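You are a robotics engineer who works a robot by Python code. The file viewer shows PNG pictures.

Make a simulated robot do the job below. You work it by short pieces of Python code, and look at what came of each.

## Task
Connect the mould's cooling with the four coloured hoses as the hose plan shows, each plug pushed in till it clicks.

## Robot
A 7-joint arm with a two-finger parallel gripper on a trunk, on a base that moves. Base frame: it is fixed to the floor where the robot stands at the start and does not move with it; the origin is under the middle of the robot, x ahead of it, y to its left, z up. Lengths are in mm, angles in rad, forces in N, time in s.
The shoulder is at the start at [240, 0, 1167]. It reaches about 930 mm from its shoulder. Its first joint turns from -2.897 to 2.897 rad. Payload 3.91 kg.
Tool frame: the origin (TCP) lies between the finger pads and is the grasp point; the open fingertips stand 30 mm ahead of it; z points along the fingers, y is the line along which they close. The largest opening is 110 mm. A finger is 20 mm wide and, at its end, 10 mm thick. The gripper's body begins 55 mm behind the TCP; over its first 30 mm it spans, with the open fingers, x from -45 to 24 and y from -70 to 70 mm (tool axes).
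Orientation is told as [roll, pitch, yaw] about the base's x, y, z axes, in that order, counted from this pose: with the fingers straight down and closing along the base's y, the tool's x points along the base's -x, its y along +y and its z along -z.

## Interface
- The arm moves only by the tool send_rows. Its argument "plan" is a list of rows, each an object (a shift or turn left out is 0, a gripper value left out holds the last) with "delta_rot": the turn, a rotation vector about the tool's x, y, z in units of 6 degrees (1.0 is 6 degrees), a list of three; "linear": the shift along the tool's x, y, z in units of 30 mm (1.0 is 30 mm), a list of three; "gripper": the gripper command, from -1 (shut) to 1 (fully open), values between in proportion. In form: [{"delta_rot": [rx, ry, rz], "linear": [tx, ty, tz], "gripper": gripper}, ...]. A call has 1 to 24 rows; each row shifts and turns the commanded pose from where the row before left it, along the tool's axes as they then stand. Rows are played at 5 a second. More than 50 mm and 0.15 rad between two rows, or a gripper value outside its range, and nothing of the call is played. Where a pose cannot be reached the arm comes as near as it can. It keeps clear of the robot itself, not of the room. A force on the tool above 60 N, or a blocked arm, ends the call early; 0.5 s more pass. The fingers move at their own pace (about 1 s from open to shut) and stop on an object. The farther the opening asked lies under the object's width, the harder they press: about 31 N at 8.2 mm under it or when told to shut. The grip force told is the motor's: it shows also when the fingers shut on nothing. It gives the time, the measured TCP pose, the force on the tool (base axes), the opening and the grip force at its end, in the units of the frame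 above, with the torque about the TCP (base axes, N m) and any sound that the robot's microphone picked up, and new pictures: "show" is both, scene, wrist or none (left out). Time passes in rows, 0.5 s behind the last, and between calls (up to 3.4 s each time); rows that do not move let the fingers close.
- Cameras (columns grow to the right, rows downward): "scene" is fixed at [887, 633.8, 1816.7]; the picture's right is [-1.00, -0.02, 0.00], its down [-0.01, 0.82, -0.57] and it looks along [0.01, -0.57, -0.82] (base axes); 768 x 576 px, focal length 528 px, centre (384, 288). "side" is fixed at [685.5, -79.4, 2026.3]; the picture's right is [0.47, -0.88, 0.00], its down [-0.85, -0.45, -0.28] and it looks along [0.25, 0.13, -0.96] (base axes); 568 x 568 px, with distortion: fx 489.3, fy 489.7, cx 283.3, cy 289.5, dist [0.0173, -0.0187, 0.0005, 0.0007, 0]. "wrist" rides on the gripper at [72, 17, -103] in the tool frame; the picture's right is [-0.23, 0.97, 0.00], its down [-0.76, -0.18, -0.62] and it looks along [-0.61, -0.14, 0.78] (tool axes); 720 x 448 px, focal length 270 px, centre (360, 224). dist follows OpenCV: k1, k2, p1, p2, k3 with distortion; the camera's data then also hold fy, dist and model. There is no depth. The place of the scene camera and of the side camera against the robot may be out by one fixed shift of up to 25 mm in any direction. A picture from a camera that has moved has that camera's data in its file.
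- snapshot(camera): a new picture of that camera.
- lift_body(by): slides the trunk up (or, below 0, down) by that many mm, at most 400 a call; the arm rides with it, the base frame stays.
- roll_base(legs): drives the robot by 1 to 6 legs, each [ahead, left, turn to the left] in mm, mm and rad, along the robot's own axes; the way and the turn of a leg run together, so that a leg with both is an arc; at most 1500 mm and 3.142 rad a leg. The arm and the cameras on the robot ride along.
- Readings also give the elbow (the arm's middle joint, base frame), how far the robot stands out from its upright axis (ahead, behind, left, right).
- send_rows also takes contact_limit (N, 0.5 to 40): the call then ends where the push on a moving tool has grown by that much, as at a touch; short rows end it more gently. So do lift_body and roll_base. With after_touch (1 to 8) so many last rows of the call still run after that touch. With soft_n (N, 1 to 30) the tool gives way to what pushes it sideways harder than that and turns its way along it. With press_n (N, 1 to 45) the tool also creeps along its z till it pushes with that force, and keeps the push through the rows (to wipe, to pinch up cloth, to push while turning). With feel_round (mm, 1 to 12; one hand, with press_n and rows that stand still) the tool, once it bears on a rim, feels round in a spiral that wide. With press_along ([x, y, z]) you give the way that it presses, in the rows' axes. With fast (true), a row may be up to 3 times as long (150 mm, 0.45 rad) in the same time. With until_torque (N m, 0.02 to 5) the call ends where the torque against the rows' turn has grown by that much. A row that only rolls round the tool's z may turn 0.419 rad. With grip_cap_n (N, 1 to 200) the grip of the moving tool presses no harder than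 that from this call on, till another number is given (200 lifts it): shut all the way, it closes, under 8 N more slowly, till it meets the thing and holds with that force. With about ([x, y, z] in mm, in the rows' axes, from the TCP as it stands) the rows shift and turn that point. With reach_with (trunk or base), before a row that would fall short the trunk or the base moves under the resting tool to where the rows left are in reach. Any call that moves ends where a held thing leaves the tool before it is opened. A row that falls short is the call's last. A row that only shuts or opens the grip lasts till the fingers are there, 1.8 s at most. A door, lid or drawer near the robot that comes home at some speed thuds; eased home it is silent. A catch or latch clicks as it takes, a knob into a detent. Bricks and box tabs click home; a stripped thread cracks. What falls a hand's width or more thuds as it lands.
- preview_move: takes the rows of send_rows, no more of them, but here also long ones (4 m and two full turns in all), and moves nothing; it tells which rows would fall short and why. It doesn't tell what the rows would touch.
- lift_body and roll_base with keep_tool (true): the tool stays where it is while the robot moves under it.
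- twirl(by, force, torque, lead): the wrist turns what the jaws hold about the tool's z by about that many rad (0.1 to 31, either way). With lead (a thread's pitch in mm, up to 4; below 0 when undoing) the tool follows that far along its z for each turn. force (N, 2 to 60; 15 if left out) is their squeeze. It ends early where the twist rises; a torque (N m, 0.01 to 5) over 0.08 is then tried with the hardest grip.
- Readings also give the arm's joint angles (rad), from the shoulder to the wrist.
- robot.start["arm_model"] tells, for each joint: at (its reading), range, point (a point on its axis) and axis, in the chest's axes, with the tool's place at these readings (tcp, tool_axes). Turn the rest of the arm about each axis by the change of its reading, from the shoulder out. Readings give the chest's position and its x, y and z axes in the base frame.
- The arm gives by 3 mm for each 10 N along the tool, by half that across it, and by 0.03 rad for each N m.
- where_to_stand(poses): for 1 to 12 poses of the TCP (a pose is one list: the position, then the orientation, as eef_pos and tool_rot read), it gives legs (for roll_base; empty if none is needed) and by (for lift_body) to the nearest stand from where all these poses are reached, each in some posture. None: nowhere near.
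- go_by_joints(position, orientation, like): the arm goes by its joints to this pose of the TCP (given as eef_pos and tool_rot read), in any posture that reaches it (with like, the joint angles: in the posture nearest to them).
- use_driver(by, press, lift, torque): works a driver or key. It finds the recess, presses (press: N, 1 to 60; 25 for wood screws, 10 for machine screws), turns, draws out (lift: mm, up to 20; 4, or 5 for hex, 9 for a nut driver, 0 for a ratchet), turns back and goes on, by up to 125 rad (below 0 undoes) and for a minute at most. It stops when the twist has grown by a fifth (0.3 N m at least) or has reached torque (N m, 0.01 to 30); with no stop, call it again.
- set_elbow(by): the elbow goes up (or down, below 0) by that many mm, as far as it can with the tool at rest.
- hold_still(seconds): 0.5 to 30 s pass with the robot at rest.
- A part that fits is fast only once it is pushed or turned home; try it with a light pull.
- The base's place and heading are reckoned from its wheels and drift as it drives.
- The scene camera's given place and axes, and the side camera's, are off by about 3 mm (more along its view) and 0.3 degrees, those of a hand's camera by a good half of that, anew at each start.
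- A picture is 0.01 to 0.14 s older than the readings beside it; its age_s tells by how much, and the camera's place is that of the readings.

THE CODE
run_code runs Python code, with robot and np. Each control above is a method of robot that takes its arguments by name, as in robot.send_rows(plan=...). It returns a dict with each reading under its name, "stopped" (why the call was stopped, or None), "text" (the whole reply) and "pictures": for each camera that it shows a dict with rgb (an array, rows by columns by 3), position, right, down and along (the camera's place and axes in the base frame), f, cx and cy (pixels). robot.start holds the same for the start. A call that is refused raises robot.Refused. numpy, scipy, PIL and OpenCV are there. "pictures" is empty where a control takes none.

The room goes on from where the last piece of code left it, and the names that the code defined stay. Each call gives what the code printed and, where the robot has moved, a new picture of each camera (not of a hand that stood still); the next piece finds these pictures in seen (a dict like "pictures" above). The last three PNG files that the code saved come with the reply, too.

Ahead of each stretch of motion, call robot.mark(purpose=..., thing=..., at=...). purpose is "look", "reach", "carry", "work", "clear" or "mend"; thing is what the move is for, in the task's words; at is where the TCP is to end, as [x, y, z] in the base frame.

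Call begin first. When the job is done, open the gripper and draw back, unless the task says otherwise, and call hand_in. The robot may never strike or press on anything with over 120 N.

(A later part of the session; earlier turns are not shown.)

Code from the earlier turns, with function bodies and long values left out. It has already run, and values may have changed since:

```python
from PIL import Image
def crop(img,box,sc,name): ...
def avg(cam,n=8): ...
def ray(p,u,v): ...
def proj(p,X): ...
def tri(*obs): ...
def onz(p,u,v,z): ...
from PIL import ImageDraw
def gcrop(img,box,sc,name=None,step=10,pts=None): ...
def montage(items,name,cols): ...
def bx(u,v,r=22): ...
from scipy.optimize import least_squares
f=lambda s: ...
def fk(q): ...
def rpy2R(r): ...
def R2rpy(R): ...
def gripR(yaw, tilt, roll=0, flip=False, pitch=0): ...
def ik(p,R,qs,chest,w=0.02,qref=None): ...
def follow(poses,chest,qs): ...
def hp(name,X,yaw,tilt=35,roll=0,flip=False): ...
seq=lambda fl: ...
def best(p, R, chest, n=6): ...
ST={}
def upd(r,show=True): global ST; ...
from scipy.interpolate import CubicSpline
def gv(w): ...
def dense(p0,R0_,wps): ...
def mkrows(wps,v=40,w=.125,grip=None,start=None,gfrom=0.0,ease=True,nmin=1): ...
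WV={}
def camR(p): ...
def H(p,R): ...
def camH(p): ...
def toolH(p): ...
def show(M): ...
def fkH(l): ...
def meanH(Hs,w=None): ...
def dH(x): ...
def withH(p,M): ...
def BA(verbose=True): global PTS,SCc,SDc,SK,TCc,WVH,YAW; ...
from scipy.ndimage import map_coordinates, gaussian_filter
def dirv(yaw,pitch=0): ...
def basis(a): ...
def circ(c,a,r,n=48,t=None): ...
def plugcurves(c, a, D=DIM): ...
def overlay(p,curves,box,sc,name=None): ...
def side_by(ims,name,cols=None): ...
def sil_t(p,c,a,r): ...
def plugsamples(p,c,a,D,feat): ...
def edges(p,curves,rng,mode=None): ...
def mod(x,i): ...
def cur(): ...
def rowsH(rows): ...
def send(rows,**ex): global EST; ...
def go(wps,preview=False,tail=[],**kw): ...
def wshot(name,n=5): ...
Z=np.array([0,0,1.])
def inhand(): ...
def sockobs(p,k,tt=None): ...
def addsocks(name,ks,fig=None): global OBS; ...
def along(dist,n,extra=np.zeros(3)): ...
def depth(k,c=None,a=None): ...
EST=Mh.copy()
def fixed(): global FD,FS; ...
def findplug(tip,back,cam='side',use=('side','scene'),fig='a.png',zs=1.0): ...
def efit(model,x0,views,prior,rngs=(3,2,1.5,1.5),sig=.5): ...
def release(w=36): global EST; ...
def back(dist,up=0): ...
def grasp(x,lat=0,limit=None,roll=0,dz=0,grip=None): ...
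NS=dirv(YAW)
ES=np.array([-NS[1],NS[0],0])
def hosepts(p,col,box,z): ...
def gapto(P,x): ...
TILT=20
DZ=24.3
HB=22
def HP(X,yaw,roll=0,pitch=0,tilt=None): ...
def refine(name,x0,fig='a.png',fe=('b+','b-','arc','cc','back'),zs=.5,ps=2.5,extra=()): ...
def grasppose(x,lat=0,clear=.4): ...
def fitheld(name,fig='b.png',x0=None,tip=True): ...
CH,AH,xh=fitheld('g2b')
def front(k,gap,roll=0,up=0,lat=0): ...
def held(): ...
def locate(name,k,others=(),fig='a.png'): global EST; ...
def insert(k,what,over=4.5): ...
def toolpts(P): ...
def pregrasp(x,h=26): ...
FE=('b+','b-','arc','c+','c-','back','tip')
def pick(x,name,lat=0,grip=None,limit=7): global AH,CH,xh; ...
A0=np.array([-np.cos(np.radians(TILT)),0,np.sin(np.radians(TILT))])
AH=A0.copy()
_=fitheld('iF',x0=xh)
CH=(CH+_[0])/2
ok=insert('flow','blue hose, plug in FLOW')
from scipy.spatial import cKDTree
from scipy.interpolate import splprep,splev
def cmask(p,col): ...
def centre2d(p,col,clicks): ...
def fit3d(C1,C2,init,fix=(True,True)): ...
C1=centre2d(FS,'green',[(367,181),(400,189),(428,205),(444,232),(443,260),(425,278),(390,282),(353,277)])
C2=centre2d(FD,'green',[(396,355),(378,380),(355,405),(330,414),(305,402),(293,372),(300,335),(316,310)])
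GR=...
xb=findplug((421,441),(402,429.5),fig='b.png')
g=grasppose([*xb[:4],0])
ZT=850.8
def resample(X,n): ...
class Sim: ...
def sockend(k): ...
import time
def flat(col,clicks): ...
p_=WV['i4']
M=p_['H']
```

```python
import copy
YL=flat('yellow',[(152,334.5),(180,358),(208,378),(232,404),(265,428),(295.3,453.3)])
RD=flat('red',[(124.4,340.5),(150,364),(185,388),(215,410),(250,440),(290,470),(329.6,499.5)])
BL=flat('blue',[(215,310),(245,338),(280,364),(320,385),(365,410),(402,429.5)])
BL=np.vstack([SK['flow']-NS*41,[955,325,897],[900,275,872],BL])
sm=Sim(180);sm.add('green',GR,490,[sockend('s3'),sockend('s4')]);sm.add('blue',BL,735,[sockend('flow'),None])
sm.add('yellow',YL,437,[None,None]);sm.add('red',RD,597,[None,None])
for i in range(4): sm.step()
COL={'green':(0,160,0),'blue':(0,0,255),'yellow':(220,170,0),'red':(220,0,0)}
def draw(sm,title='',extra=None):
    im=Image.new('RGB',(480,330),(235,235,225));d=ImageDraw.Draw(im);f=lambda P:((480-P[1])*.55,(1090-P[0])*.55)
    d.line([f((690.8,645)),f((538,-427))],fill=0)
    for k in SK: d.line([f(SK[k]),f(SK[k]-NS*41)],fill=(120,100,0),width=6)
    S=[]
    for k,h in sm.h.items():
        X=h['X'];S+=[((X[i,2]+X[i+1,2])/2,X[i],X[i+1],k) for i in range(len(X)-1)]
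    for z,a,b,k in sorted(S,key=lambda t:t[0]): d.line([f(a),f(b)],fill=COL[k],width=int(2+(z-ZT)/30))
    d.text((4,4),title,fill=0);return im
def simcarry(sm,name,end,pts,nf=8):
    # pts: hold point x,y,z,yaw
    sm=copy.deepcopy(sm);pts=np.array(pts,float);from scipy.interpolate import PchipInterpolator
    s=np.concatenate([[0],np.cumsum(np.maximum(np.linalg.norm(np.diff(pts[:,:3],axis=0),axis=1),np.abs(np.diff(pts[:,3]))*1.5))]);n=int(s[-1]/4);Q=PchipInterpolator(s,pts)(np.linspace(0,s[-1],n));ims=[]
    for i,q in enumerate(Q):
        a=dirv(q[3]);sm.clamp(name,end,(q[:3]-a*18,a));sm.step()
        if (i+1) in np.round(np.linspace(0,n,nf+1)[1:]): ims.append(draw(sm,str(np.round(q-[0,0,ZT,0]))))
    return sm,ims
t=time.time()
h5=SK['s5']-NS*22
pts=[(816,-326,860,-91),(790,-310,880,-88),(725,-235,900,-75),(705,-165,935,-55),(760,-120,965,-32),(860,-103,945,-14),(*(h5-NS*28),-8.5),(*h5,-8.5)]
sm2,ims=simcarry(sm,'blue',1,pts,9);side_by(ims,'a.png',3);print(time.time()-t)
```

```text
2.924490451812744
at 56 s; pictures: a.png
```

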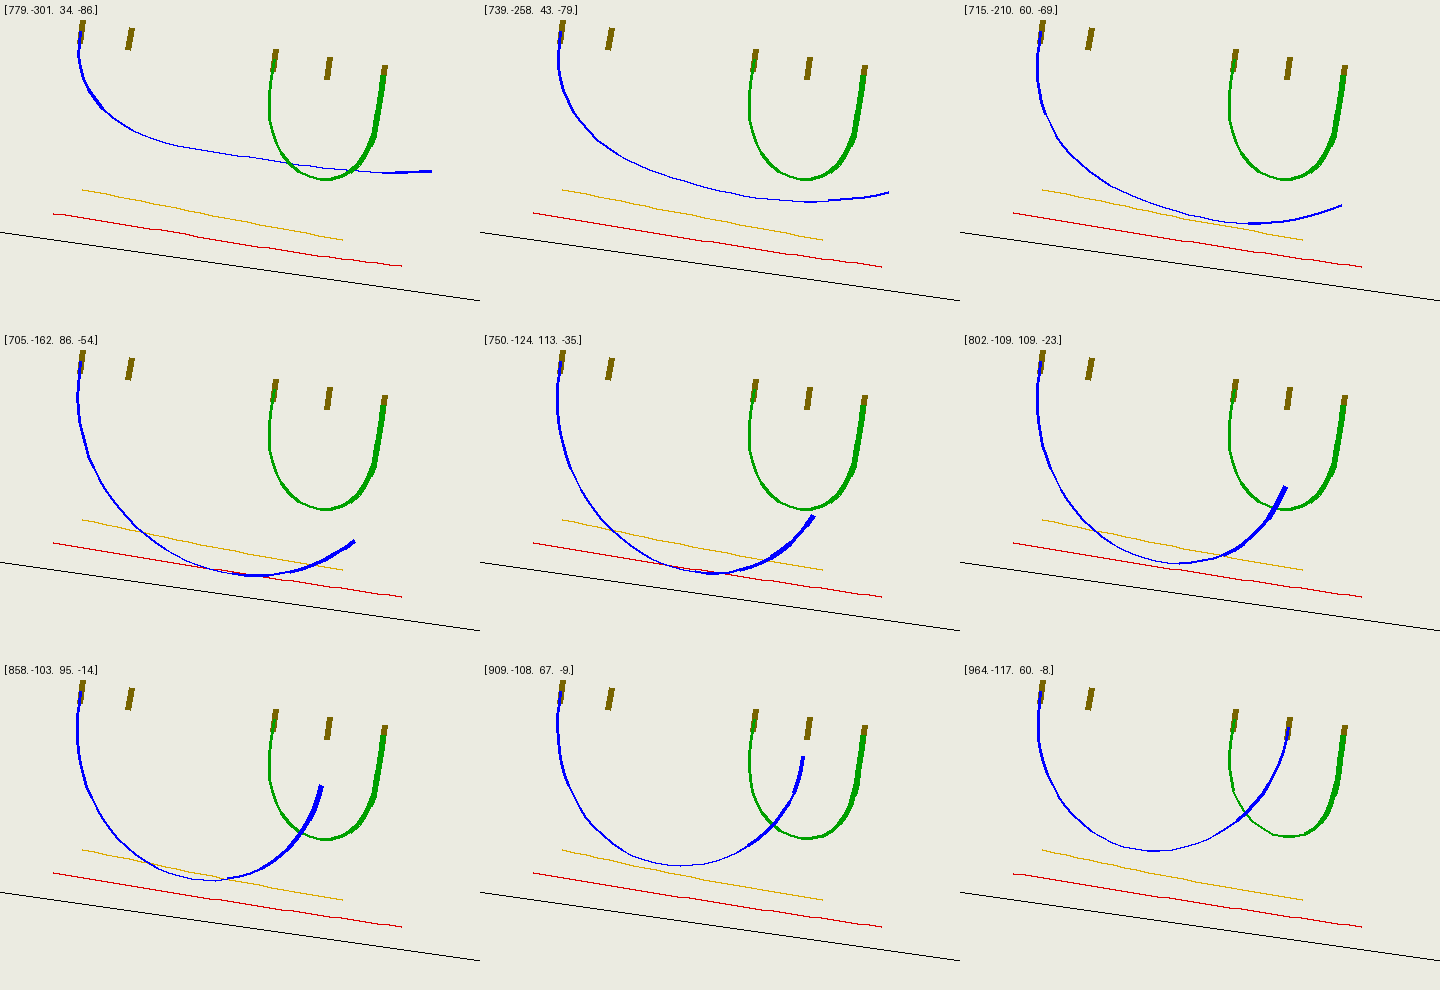

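```python
ptsB=[(816,-321,860,-91),(775,-305,882,-89),(738,-272,915,-83),(742,-220,985,-68),(795,-152,1005,-42),(875,-110,962,-17),(*(h5-NS*40+Z*4),-9),(*(h5-NS*28),-8.5)]
sm2,ims=simcarry(sm,'blue',1,ptsB+[(*h5,-8.5)],9);side_by(ims,'a.png',3)
print(sm2.h['blue']['X'][::3]-[0,0,ZT]);print(sm2.h['green']['X'][::2]-[0,0,ZT])
def setgrip(t,hb):
    global TILT,DZ,HB,A0
    TILT,HB=t,hb;th=np.radians(t);DZ=30-(9-9.5*np.sin(th))/np.cos(th);A0=np.array([-np.cos(th),0,np.sin(th)])
b0=back(35,3)
setgrip(14,27)
pre=pregrasp(xb,24);pre=(pre[0]+dirv(xb[3])*8,pre[1])
wps=[b0,HP((935,200,1000),-25),HP((850,-130,1050),-70),HP((818,-345,965),-89),pre]
go(wps,preview=True,v=44,w=.13)
```

```text
[[1033.34  332.94   59.77]
 [ 967.18  338.08   54.49]
 [ 903.01  328.22   39.38]
 [ 843.92  302.15   23.03]
 [ 794.01  259.8    10.92]
 [ 758.9   203.57    5.43]
 [ 743.92  138.78    5.25]
 [ 750.13   72.67    9.87]
 [ 774.42   11.52   20.32]
 [ 813.34  -40.71   34.51]
 [ 864.13  -81.64   48.33]
 [ 924.22 -108.66   58.27]]
[[ 952.05 -216.05  144.62]
 [ 908.07 -210.02  142.06]
 [ 865.54 -204.03  130.45]
 [ 826.53 -193.74  111.77]
 [ 794.01 -175.19   87.95]
 [ 772.81 -146.18   62.11]
 [ 768.46 -108.59   39.41]
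 [ 783.38  -69.44   25.68]
 [ 813.91  -37.59   24.01]
 [ 852.79  -18.16   32.57]
 [ 894.64  -10.84   45.6 ]
 [ 937.67  -12.28   56.8 ]
 [ 981.6   -18.28   59.72]]
22 rows every row is in reach
at 56 s; pictures: scene, wrist, side, a.png
```

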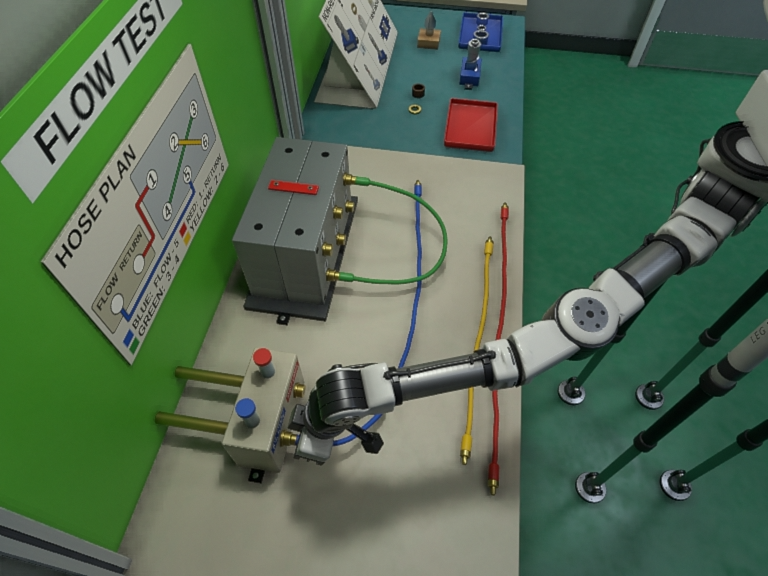

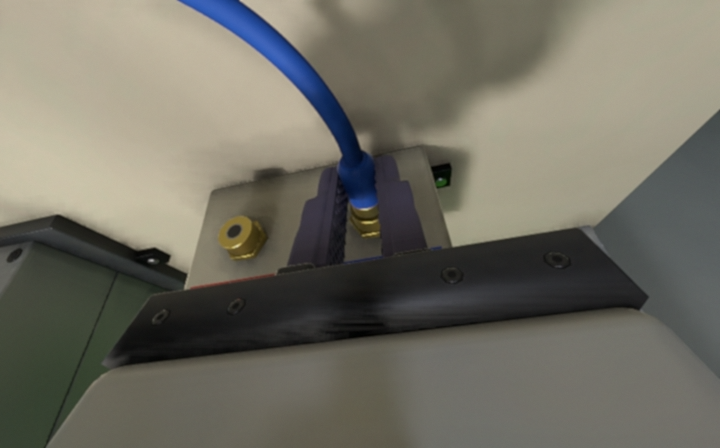

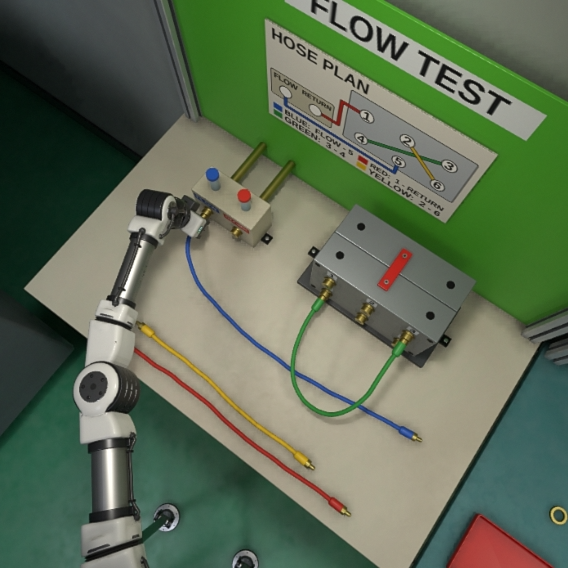

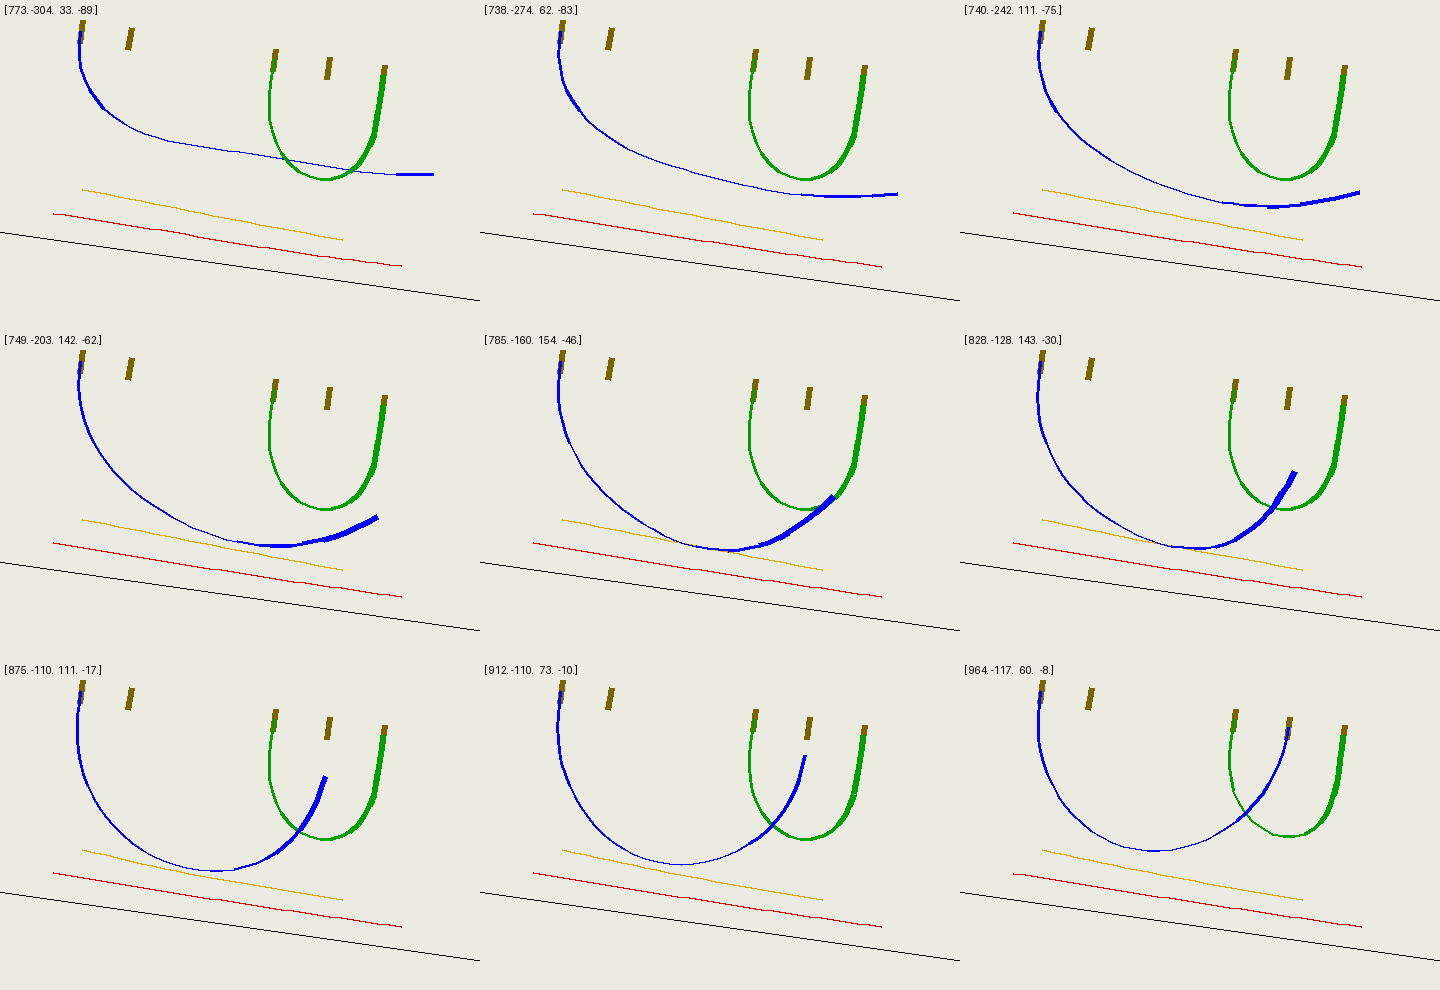

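```python
def release(w=36):
    global EST
    E0=EST.copy();r=send([{'gripper':gv(w)}]);EST=E0;EST[:3,3]-=NS*2;return r
robot.mark(purpose='clear',thing='blue hose, plug in FLOW',at=[float(v) for v in b0[0]])
release(36)
robot.mark(purpose='reach',thing='blue hose, right plug',at=[float(v) for v in grasppose([*xb[:4],0])[0]])
wps[0]=back(35,3)
go(wps,v=44,w=.13)
p=wshot('pb2')
xb2=refine('pb2',xb,fe=FE,ps=1)
```

```text
t: 57.5 | eef_pos: [1020.0, 335.6, 938.8] | tool_rot: [0.002, -0.346, -0.153] | ft_force: [-0.6, 0.2, 0.8] | mean force: [0.17, 0.23, -0.75] | torque: [-0.02, 0.0, 0.0] | width: 35.6 | grip_force: 0.0 | joint angles: [-0.773, 1.466, 1.391, 0.541, -1.496, -1.251, 0.412] | elbow: [611.2, 223.0, 1138.5] | joints allow a turn about the tool's z of: [2.618, -3.316] | chest position: [228.3, -0.7, 1170.2]
   est [1019.81  334.86  939.18    0.19  -19.89   -8.67] meas-pred [-0.58  0.4   5.77]
t: 63.0 | eef_pos: [811.1, -322.6, 910.7] | tool_rot: [-0.008, -0.249, -1.59] | ft_force: [-0.1, -0.2, -0.8] | torque: [0.01, 0.0, 0.02] | width: 35.6 | grip_force: 0.2 | joint angles: [-0.278, 1.412, 1.566, 1.564, -1.497, -1.34, 0.312] | elbow: [679.7, 65.4, 1112.5] | joints allow a turn about the tool's z of: [2.618, -3.316] | chest position: [229.4, -0.5, 1169.0]
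   est [ 811.25 -322.53  910.04   -0.52  -14.28  -91.01] meas-pred [-4.81  1.19  3.43]
refined [ 815.99 -347.17  859.55  -91.12   -1.43    0.      0.      0.  ] sd [0.18 0.45 0.43 0.4  0.49] 0.17
at 63 s; pictures: scene, wrist, side, a.png
```

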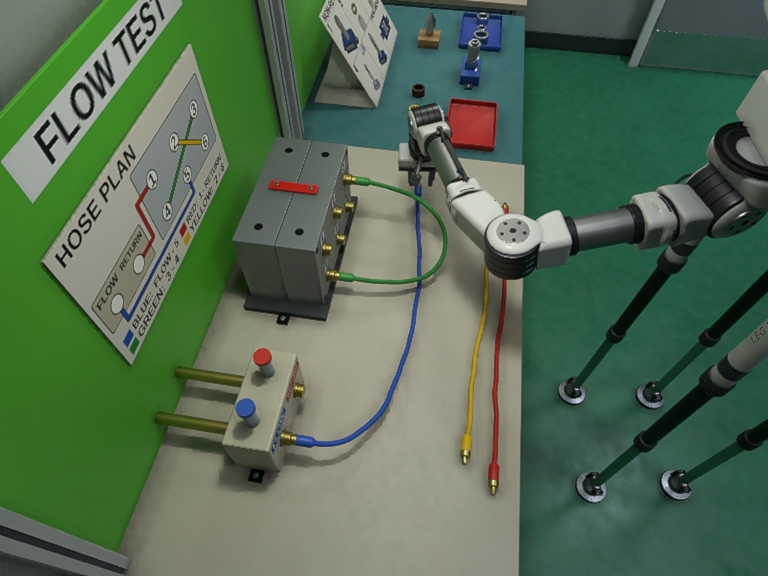

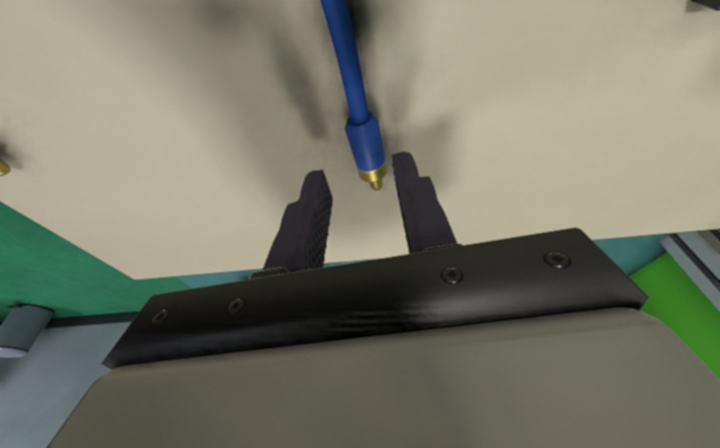

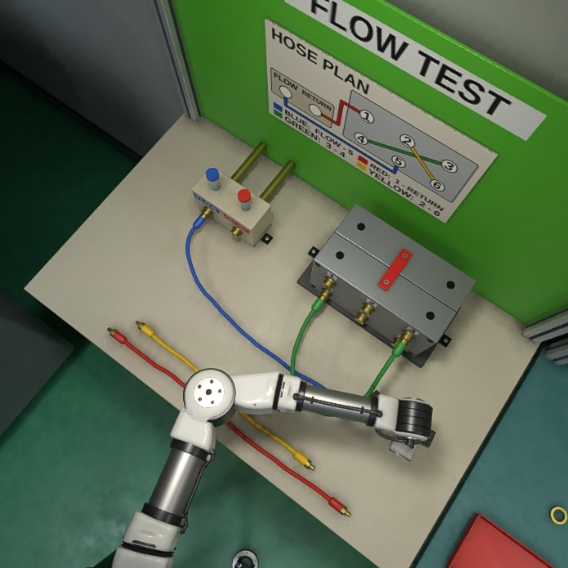

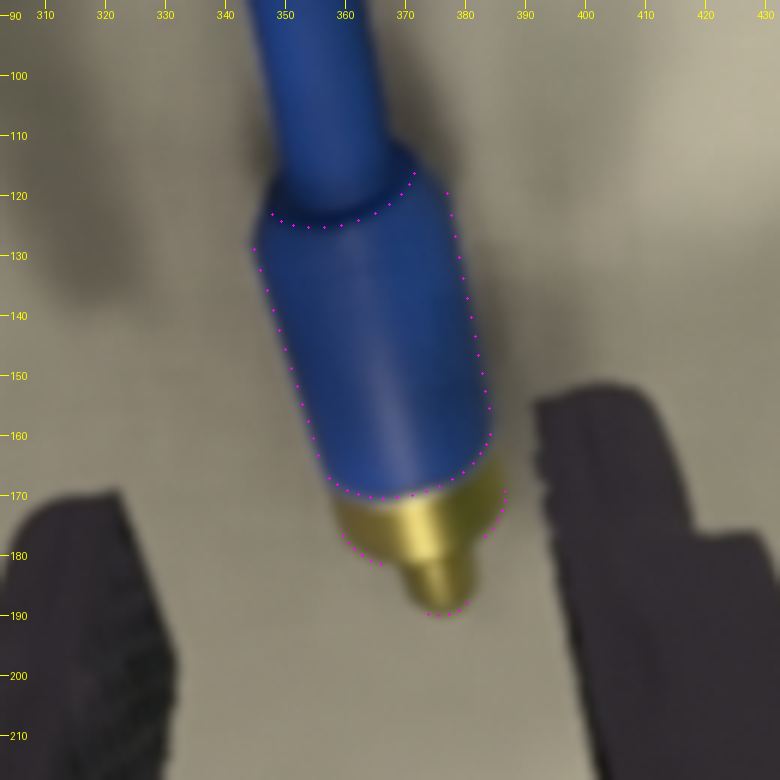

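```python
def pick(x,name,lat=0,grip=None,limit=7,clear=0.0):
    global CH,AH,xh
    g=grasppose(x,lat=lat,clear=clear)
    r=go([g],v=9,grip=grip,contact_limit=limit)
    if r['stopped'] or r['ft_force'][2]>4: print('LOAD');return False
    send([{'gripper':-1}]);wshot(name);CH,AH,xh=fitheld(name);return True
xb2[4]=0
print(pick(xb2,'gb2',grip=30))
```

```text
t: 64.9 | eef_pos: [816.9, -312.8, 882.0] | tool_rot: [0.0, -0.24, -1.588] | ft_force: [-0.1, 0.1, -0.1] | torque: [0.0, 0.0, 0.02] | width: 29.8 | grip_force: 0.1 | joint angles: [-0.29, 1.388, 1.609, 1.546, -1.468, -1.3, 0.339] | elbow: [678.1, 69.0, 1101.7] | joints allow a turn about the tool's z of: [2.618, -3.316] | chest position: [227.3, 0.5, 1170.6]
   est [ 816.79 -313.44  882.42    0.01  -13.83  -91.08] meas-pred [0.23 1.71 0.31]
t: 65.8 | eef_pos: [816.9, -312.8, 881.9] | tool_rot: [0.001, -0.239, -1.59] | ft_force: [-0.7, 0.3, 0.3] | mean force: [0.01, 0.0, -0.04] | torque: [-0.01, -0.03, -0.01] | width: 17.4 | grip_force: 31.3 | joint angles: [-0.288, 1.388, 1.609, 1.546, -1.466, -1.302, 0.335] | elbow: [678.1, 69.0, 1101.7] | joints allow a turn about the tool's z of: [2.618, -3.316] | chest position: [227.3, 0.5, 1170.6]
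   est [ 816.75 -313.13  882.44    0.04  -13.71  -91.06] meas-pred [-0.06  0.46  0.03]
held: fwd,y,up,pitchdown,yaw [ 0.3   0.14  0.69  1.26 -0.44] sd [0.6  0.18 0.57 0.4  0.35] 0.14
True
at 66 s; pictures: scene, wrist, side, b.png
```

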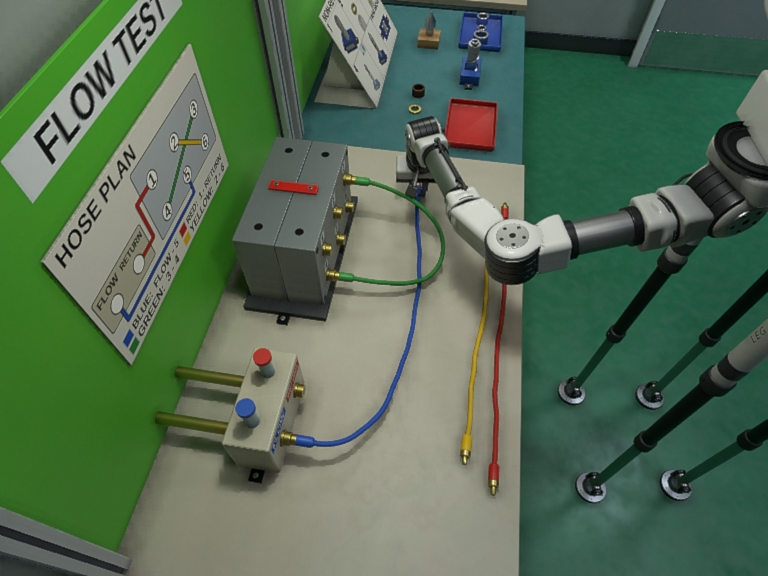

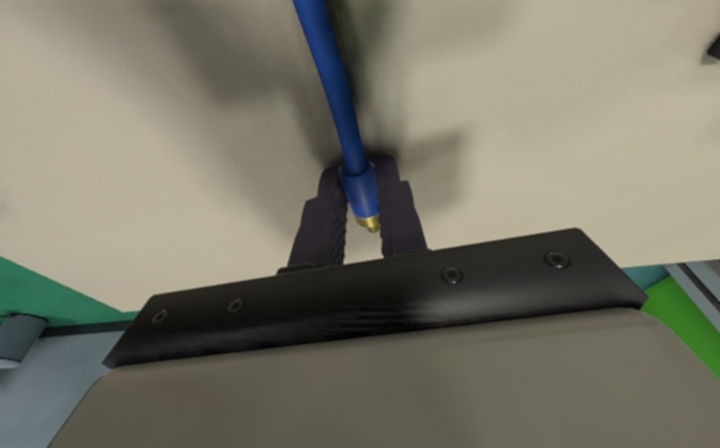

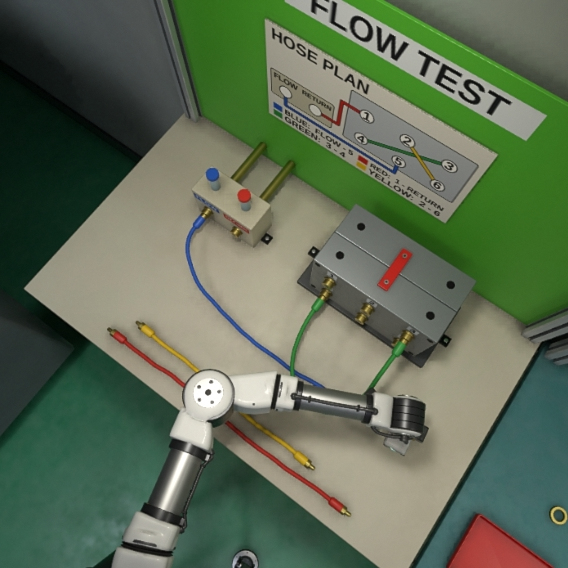

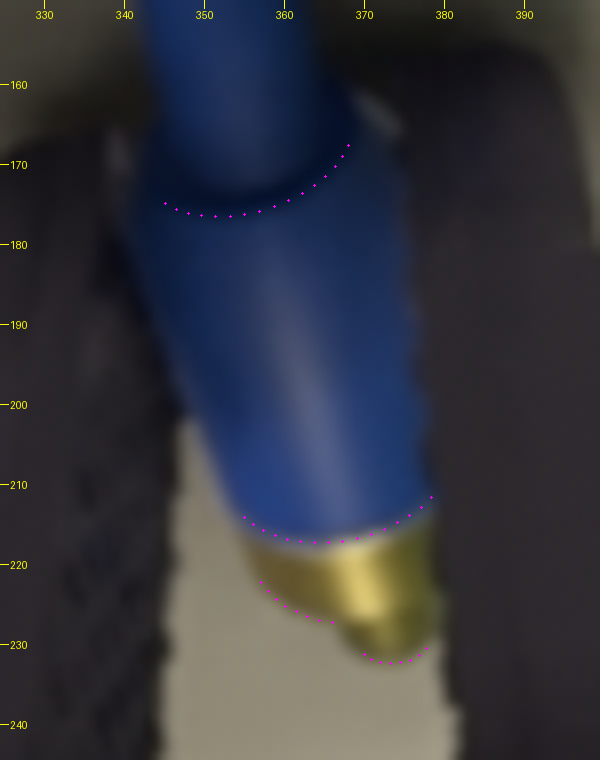

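```python
AH=A0.copy()
robot.mark(purpose='carry',thing='blue hose, right plug to socket 5',at=[float(v) for v in front('s5',-13)[0]])
wps=[HP((803,-319,872),-91)]+[HP(q[:3],q[3]) for q in ptsB[1:6]]+[HP(SK['s5']-NS*70+Z*5,-9.5),front('s5',12)]
go(wps,preview=True,v=28,w=.1)
r=go(wps,v=28,w=.1)
p=wshot('i5')
e=locate('i5','s5',());_=fitheld('i5',x0=xh)
```

```text
22 rows every row is in reach
t: 70.7 | eef_pos: [927.0, -112.6, 931.7] | tool_rot: [-0.001, -0.245, -0.148] | ft_force: [-0.2, -0.3, -0.5] | torque: [0.01, -0.03, -0.05] | width: 17.7 | grip_force: 31.3 | joint angles: [-0.595, 1.487, 1.587, 1.562, -1.307, -1.389, -0.838] | elbow: [645.3, 169.3, 1138.8] | joints allow a turn about the tool's z of: [3.84, -2.618] | chest position: [227.2, 0.5, 1170.6]
   est [ 926.59 -111.68  932.34   -0.01  -13.99   -8.49] meas-pred [-0.79 -0.77 -0.75]
locate [-0.   -0.81  0.01  0.01  0.    0.02] sd [0.55 0.2  0.6 ] 0.12
   tip depth,lat,up [-12.44  -1.42  -0.52] F [-0.15 -0.33 -0.5 ]
held: fwd,y,up,pitchdown,yaw [ 0.08  0.18  0.2  -0.48 -0.31] sd [0.62 0.24 0.59 0.63 0.43] 0.26
at 71 s; pictures: scene, wrist, side, a.png, b.png
```

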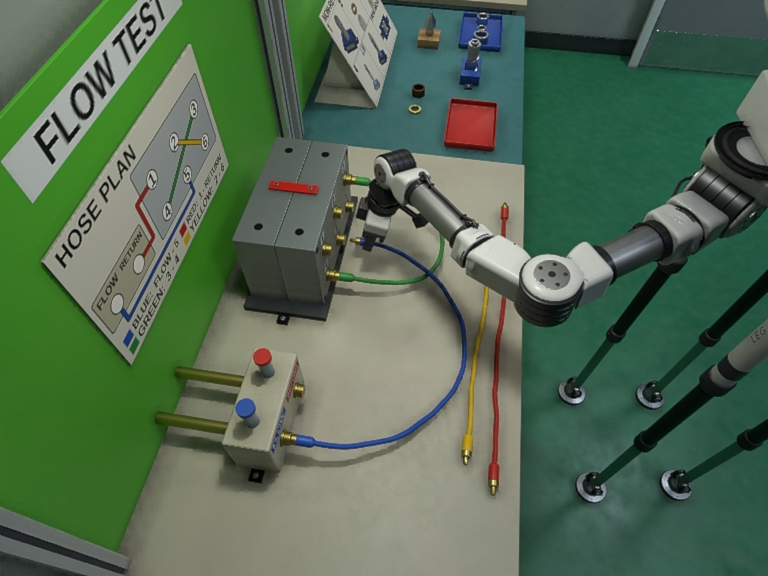

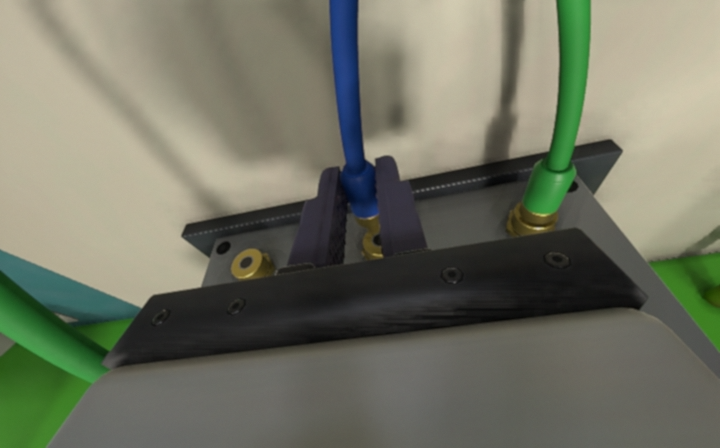

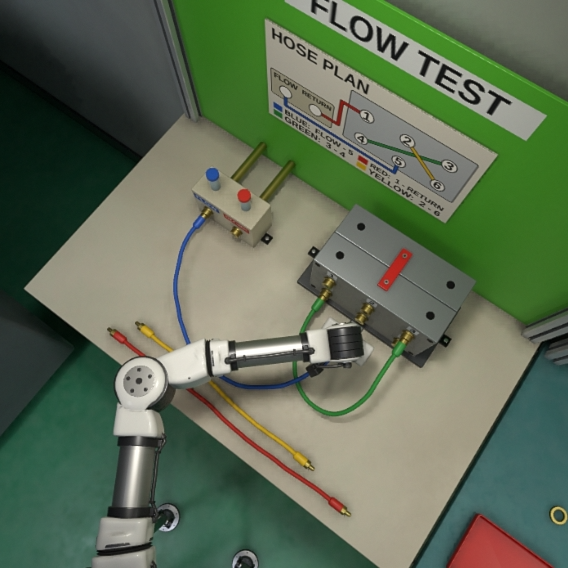

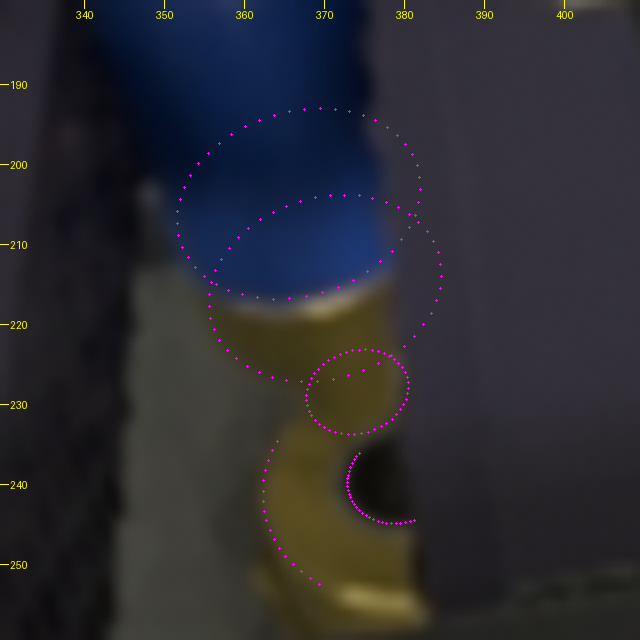

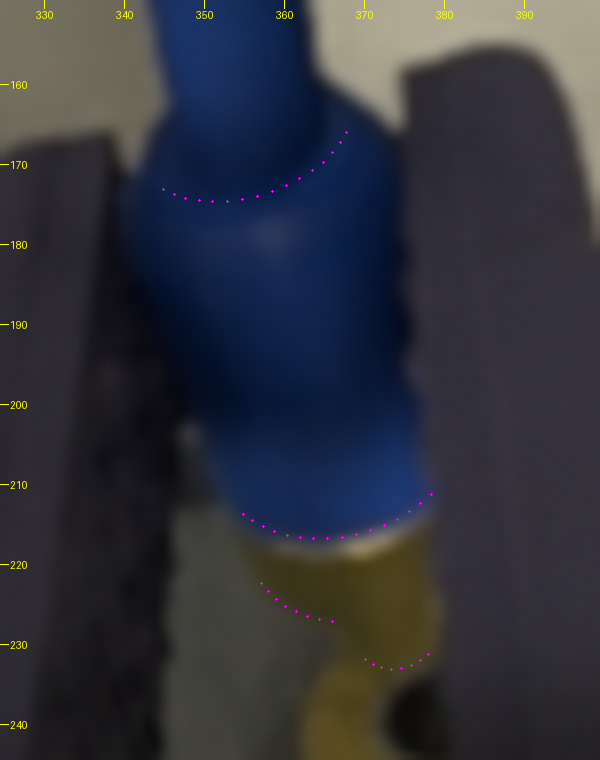

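```python
CH=(CH+_[0])/2
e=locate('i5','s5',('s6',))
ok=insert('s5','blue hose, plug in socket 5');print(ok)
```

```text
locate [-0.11 -0.83  0.08  0.02  0.    0.  ] sd [0.32 0.18 0.36] 0.13
   tip depth,lat,up [-12.44  -1.38  -0.4 ] F [-0.15 -0.33 -0.5 ]
   tip depth,lat,up [-12.44  -1.38  -0.4 ] F [-0.15 -0.33 -0.5 ]
t: 72.0 | eef_pos: [943.6, -113.6, 932.6] | tool_rot: [-0.001, -0.24, -0.146] | ft_force: [-5.5, 2.2, 1.2] | torque: [0.04, 0.1, 0.08] | width: 17.7 | grip_force: 30.8 | joint angles: [-0.559, 1.485, 1.576, 1.484, -1.316, -1.389, -0.796] | elbow: [648.7, 160.0, 1138.0] | joints allow a turn about the tool's z of: [3.84, -2.269] | chest position: [226.8, 0.7, 1170.7]
   est [ 943.56 -113.36  932.91   -0.01  -13.82   -8.42] meas-pred [-2.21  0.78  0.34]
   tip depth,lat,up [4.4  0.37 0.09] F [-5.76  1.36  1.2 ]
t: 73.4 | eef_pos: [952.5, -113.7, 933.6] | tool_rot: [0.002, -0.228, -0.146] | ft_force: [-18.1, 5.1, 0.9] | torque: [0.08, 0.27, 0.1] | width: 17.7 | grip_force: 30.9 | joint angles: [-0.529, 1.484, 1.569, 1.426, -1.325, -1.396, -0.764] | elbow: [655.9, 148.5, 1138.4] | joints allow a turn about the tool's z of: [3.665, -2.269] | chest position: [227.0, 0.4, 1170.2] | heard: snap
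   est [ 952.54 -114.62  933.46    0.13  -13.11   -8.44] meas-pred [-3.38  0.59  0.56]
   tip depth,lat,up [13.2   0.51  0.07] F [-18.65   2.37   0.9 ]
t: 74.5 | eef_pos: [951.7, -115.0, 933.0] | tool_rot: [0.001, -0.249, -0.148] | ft_force: [5.5, -0.3, -1.1] | mean force: [5.45, -0.43, -0.96] | torque: [0.0, -0.03, 0.01] | width: 17.7 | grip_force: 31.0 | joint angles: [-0.545, 1.48, 1.567, 1.454, -1.307, -1.384, -0.778] | elbow: [650.8, 154.0, 1137.6] | joints allow a turn about the tool's z of: [3.665, -2.269] | chest position: [228.8, 0.2, 1169.4]
   est [ 951.75 -114.51  932.59    0.01  -14.23   -8.47] meas-pred [ 7.12 -1.07 -0.87]
   tip depth,lat,up [12.83  0.4   0.11] F [ 5.45  0.38 -0.96]
True
at 75 s; pictures: scene, wrist, side, a.png
```

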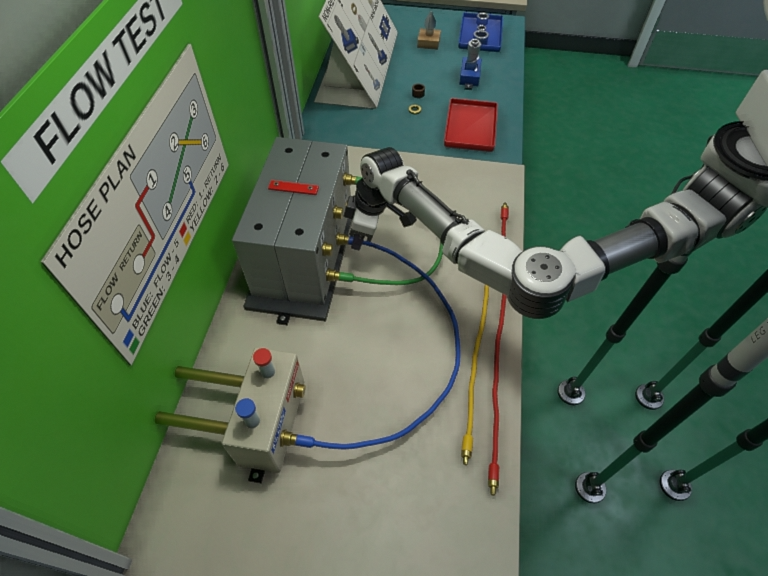

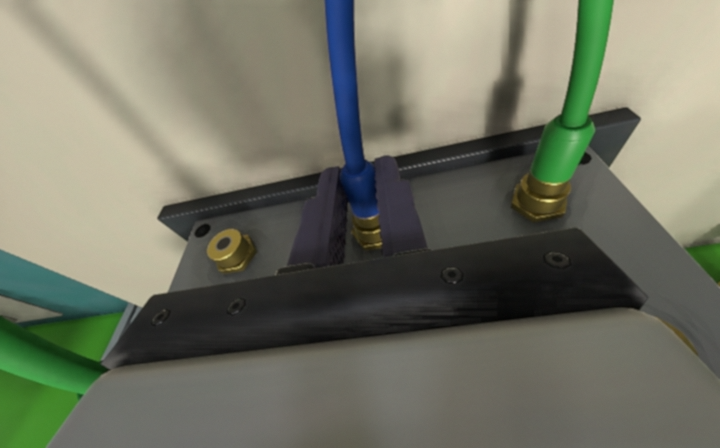

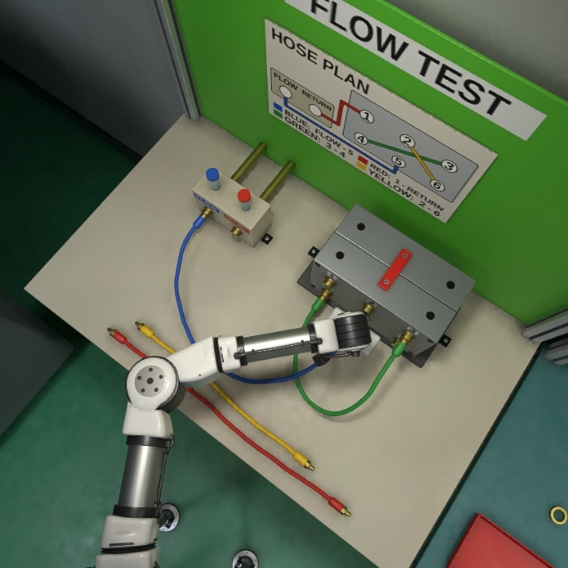

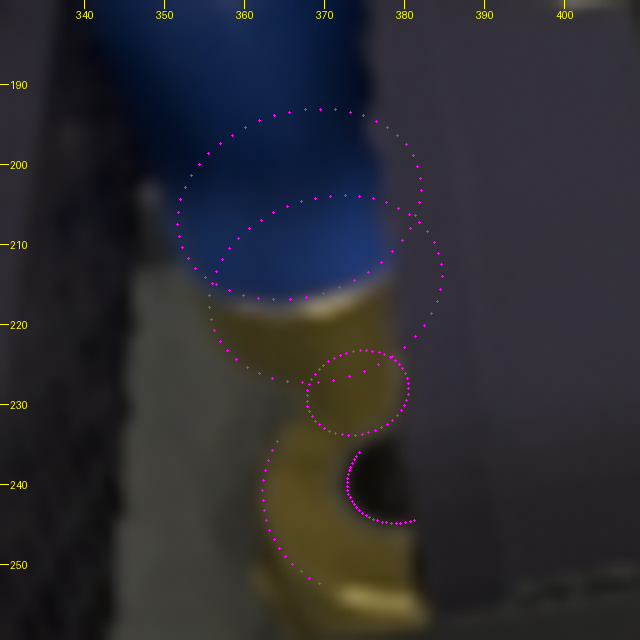

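```python
fixed()
xy_=findplug((313.8,468.3),(295.3,453.3),fig='b.png')
b0=back(40,3)
setgrip(20,22)
def handpts(w=18):
    P=[]
    def box(x,y,z,n=(5,7,5)):
        for a in np.linspace(*x,n[0]):
            for b in np.linspace(*y,n[1]):
                for c in np.linspace(*z,n[2]): P.append((a,b,c))
    for s in (-1,1):
        box((-10,10),(s*(w/2+1),s*(w/2+12)),(13,30),(3,2,3));box((-11,11),(s*(w/2+1),s*(w/2+24)),(-55,13),(3,3,10))
    box((-24,24),(-70,70),(-90,-55),(7,20,5));box((-45,-24),(-16,16),(-88,-56),(3,4,4));box((-36,36),(-36,36),(-170,-90),(6,6,8));box((60,100),(3,35),(-135,-92),(5,4,5));box((-50,50),(-50,50),(-250,-165),(6,6,6))
    return np.array(P,float)
def clearance(pose,sm,skip,w=18):
    P=handpts(w)@pose[1].T+pose[0];tr=cKDTree(P);o={}
    for k,h in sm.h.items():
        if k!=skip: o[k]=round(tr.query(resample(h['X'],200))[0].min()-5)
    o['plug3']=round(tr.query([SK['s3']-NS*s for s in range(0,41,4)])[0].min()-9)
    o['table']=round(P[:,2].min()-ZT);s=(P-SK['s5'])@NS;l=(P-SK['s5'])@ES;m=(l>-160)&(l<160)&(P[:,2]<1055);o['mouthplane']=round(-s[m].max()) if m.any() else None
    return o
h6=SK['s6']-NS*HB
for roll in (40,45,50,55,60): print(roll,clearance(HP(h6,YAW,roll),sm2,'yellow'),clearance(HP(h6-NS*28,YAW,roll),sm2,'yellow'),clearance(HP(h6+Z*6,YAW,roll),sm2,'yellow',34))
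sm3=copy.deepcopy(sm2);sm3.clamp('blue',1,sockend('s5'));sm3.add('yellow',YL,437,[None,None]);sm3.step()
ptsY=[(656,-141,860,-100),(660,-165,885,-95),(715,-245,912,-65),(820,-255,915,-25),(*(h6-NS*60-ES*8+Z*2),-10),(*(h6-NS*28),-8.5),(*h6,-8.5)]
sm4,ims=simcarry(sm3,'yellow',1,ptsY,6)
sm4.clamp('yellow',1,sockend('s6'));Y=sm4.h['yellow']['X'];print(Y[::2]-[0,0,ZT]);side_by(ims,'a.png',3)
```

```text
plug [ 650.27 -166.3   859.83 -100.21   -0.05] sd [0.36 0.46 1.   0.84 1.97] 0.09
40 {'green': 0, 'blue': 73, 'red': 226, 'plug3': 3, 'table': 39, 'mouthplane': 7} {'green': 4, 'blue': 74, 'red': 202, 'plug3': 14, 'table': 39, 'mouthplane': 35} {'green': 3, 'blue': 69, 'red': 229, 'plug3': 1, 'table': 40, 'mouthplane': 7}
45 {'green': 3, 'blue': 74, 'red': 224, 'plug3': 8, 'table': 38, 'mouthplane': 7} {'green': 9, 'blue': 75, 'red': 200, 'plug3': 18, 'table': 38, 'mouthplane': 35} {'green': 8, 'blue': 70, 'red': 227, 'plug3': 6, 'table': 39, 'mouthplane': 7}
50 {'green': 8, 'blue': 75, 'red': 222, 'plug3': 13, 'table': 38, 'mouthplane': 7} {'green': 13, 'blue': 76, 'red': 198, 'plug3': 22, 'table': 38, 'mouthplane': 35} {'green': 12, 'blue': 72, 'red': 225, 'plug3': 10, 'table': 38, 'mouthplane': 7}
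55 {'green': 14, 'blue': 76, 'red': 218, 'plug3': 18, 'table': 36, 'mouthplane': 11} {'green': 18, 'blue': 77, 'red': 195, 'plug3': 28, 'table': 36, 'mouthplane': 39} {'green': 17, 'blue': 74, 'red': 222, 'plug3': 15, 'table': 36, 'mouthplane': 11}
60 {'green': 20, 'blue': 77, 'red': 214, 'plug3': 24, 'table': 32, 'mouthplane': 11} {'green': 23, 'blue': 79, 'red': 191, 'plug3': 34, 'table': 32, 'mouthplane': 39} {'green': 22, 'blue': 77, 'red': 218, 'plug3': 18, 'table': 33, 'mouthplane': 11}
[[ 672.88  138.02    4.94]
 [ 688.38   97.16    4.97]
 [ 704.26   56.43    4.95]
 [ 721.02   16.07    5.48]
 [ 739.21  -23.62    7.7 ]
 [ 759.35  -62.13   12.32]
 [ 781.99  -98.81   19.51]
 [ 807.76 -132.82   28.91]
 [ 837.33 -163.15   39.6 ]
 [ 871.35 -188.48   50.  ]
 [ 910.08 -206.98   57.79]
 [ 952.62 -216.14   59.72]]
at 75 s; pictures: b.png, a.png
```

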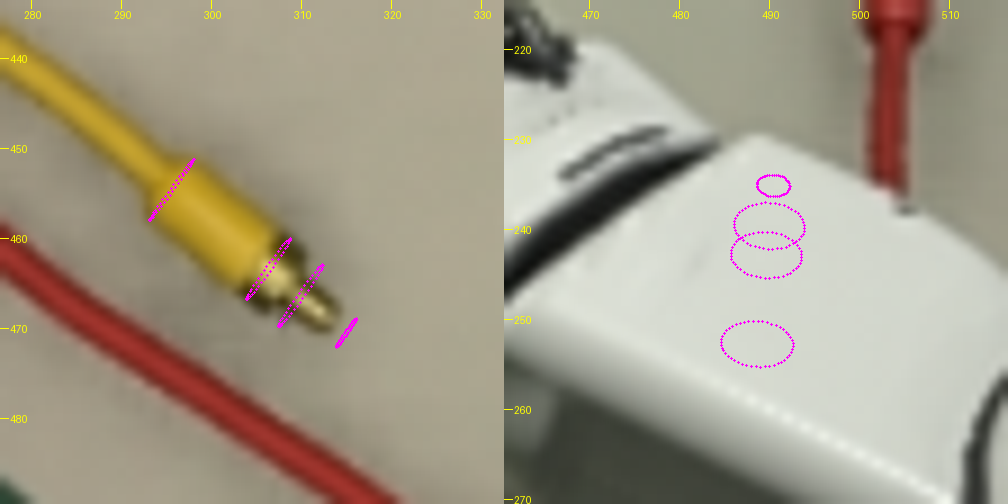

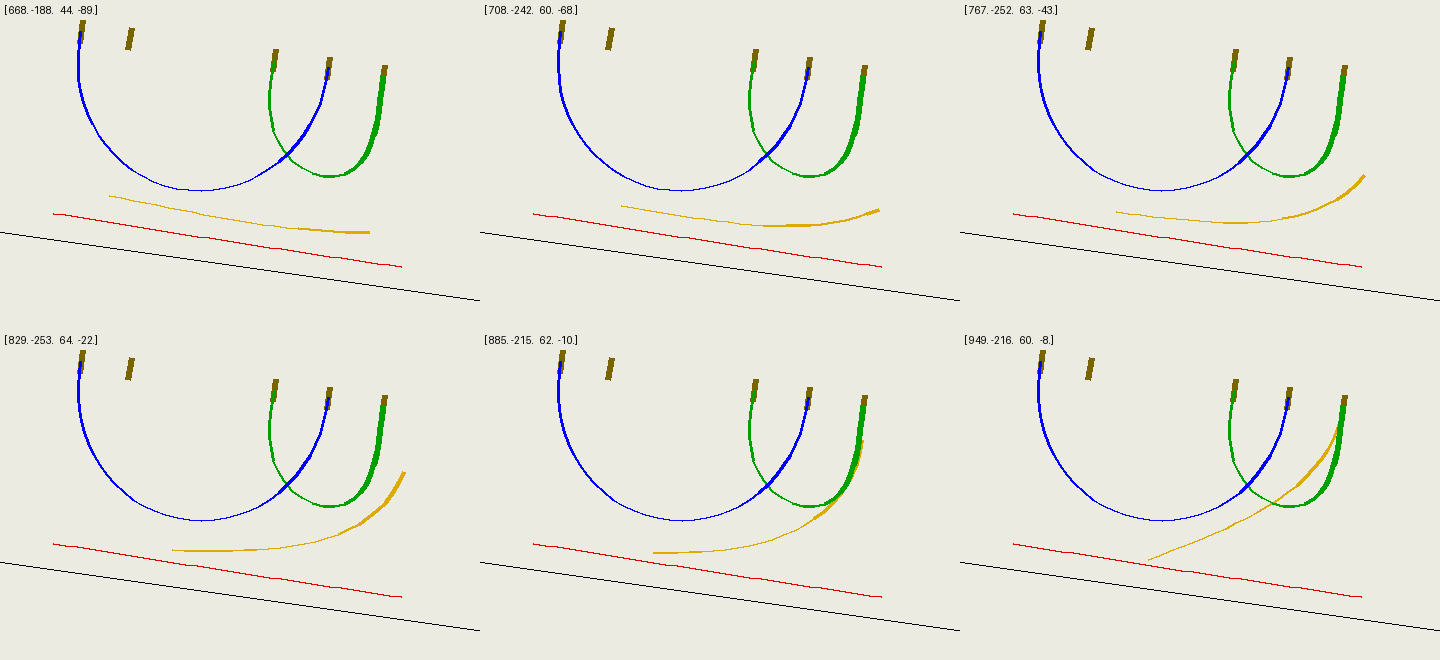

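```python
xy_=findplug((313.8,468.3),(295.3,453.3),use=('side',),fig='b.png');xy_[:2]=PTS['Y_R tip'][:2]-dirv(xy_[3])[:2]*13
pre=pregrasp(xy_,26)
wpsA=[b0,HP((860,-112,1010),-25),HP((720,-130,985),-75),pre]
for ROLL in (50,55):
    rl=[0,5,25,45,ROLL,ROLL,ROLL]
    wpsB=[HP(q[:3],q[3],r_) for q,r_ in zip(ptsY,rl)]
    rows=mkrows(wpsA+wpsB,v=70,w=.22,ease=False);print(len(rows),robot.preview_move(plan=rows)['text'])
follow([('a',*w_) for w_ in wpsA+wpsB],np.array(ST['chest position']),np.array(ST['joint angles']))
for w_ in wpsB: print(clearance(w_,sm3,'yellow'))
```

```text
plug [ 650.27 -166.3   859.83 -100.21   -0.05] sd [0.36 0.46 1.   0.84 1.97] 0.09
19 every row is in reach
19 every row is in reach
a [-0.57  1.53  1.52  1.51 -1.35 -1.44 -0.8 ] 0.0 elbow [ 651.  164. 1158.]
a [-0.79  1.57  1.43  1.92 -1.4  -1.44 -0.7 ] 0.0 elbow [ 608.  230. 1175.]
a [-0.96  1.46  1.43  2.24 -1.59 -1.4   0.03] 0.0 elbow [ 563.  274. 1135.]
a [-1.    1.34  1.68  2.31 -1.47 -1.33  0.44] 0.0 elbow [ 547.  275. 1083.]
a [-1.01  1.31  1.75  2.3  -1.41 -1.3   0.46] 0.0 elbow [ 543.  275. 1070.]
a [-0.96  1.32  1.7   2.36 -1.31 -1.3   0.26] 0.0 elbow [ 558.  264. 1075.]
a [-0.53  1.31  1.66  2.33 -0.77 -1.64 -0.53] 0.0 elbow [ 647.  145. 1075.]
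a [-0.08  1.52  1.79  1.75 -0.86 -1.96 -1.04] 0.0 elbow [ 690.   -6. 1143.]
a [ 0.04  1.58  1.94  1.37 -0.97 -1.96 -1.03] 0.0 elbow [ 687.  -48. 1160.]
a [ 0.08  1.57  1.95  1.22 -0.96 -1.9  -0.95] 0.0 elbow [ 685.  -60. 1156.]
a [ 0.13  1.56  1.96  1.07 -0.95 -1.84 -0.88] 0.0 elbow [ 682.  -78. 1151.]
{'green': 43, 'blue': 86, 'red': 6, 'plug3': 209, 'table': 0, 'mouthplane': 251}
{'green': 62, 'blue': 119, 'red': 23, 'plug3': 206, 'table': 23, 'mouthplane': 253}
{'green': 70, 'blue': 186, 'red': 82, 'plug3': 185, 'table': 44, 'mouthplane': 225}
{'green': 39, 'blue': 148, 'red': 129, 'plug3': 106, 'table': 43, 'mouthplane': 128}
{'green': 21, 'blue': 90, 'red': 168, 'plug3': 49, 'table': 38, 'mouthplane': 70}
{'green': 18, 'blue': 77, 'red': 195, 'plug3': 28, 'table': 36, 'mouthplane': 39}
{'green': 14, 'blue': 76, 'red': 218, 'plug3': 18, 'table': 36, 'mouthplane': 11}
at 75 s; pictures: scene, wrist, side, b.png
```

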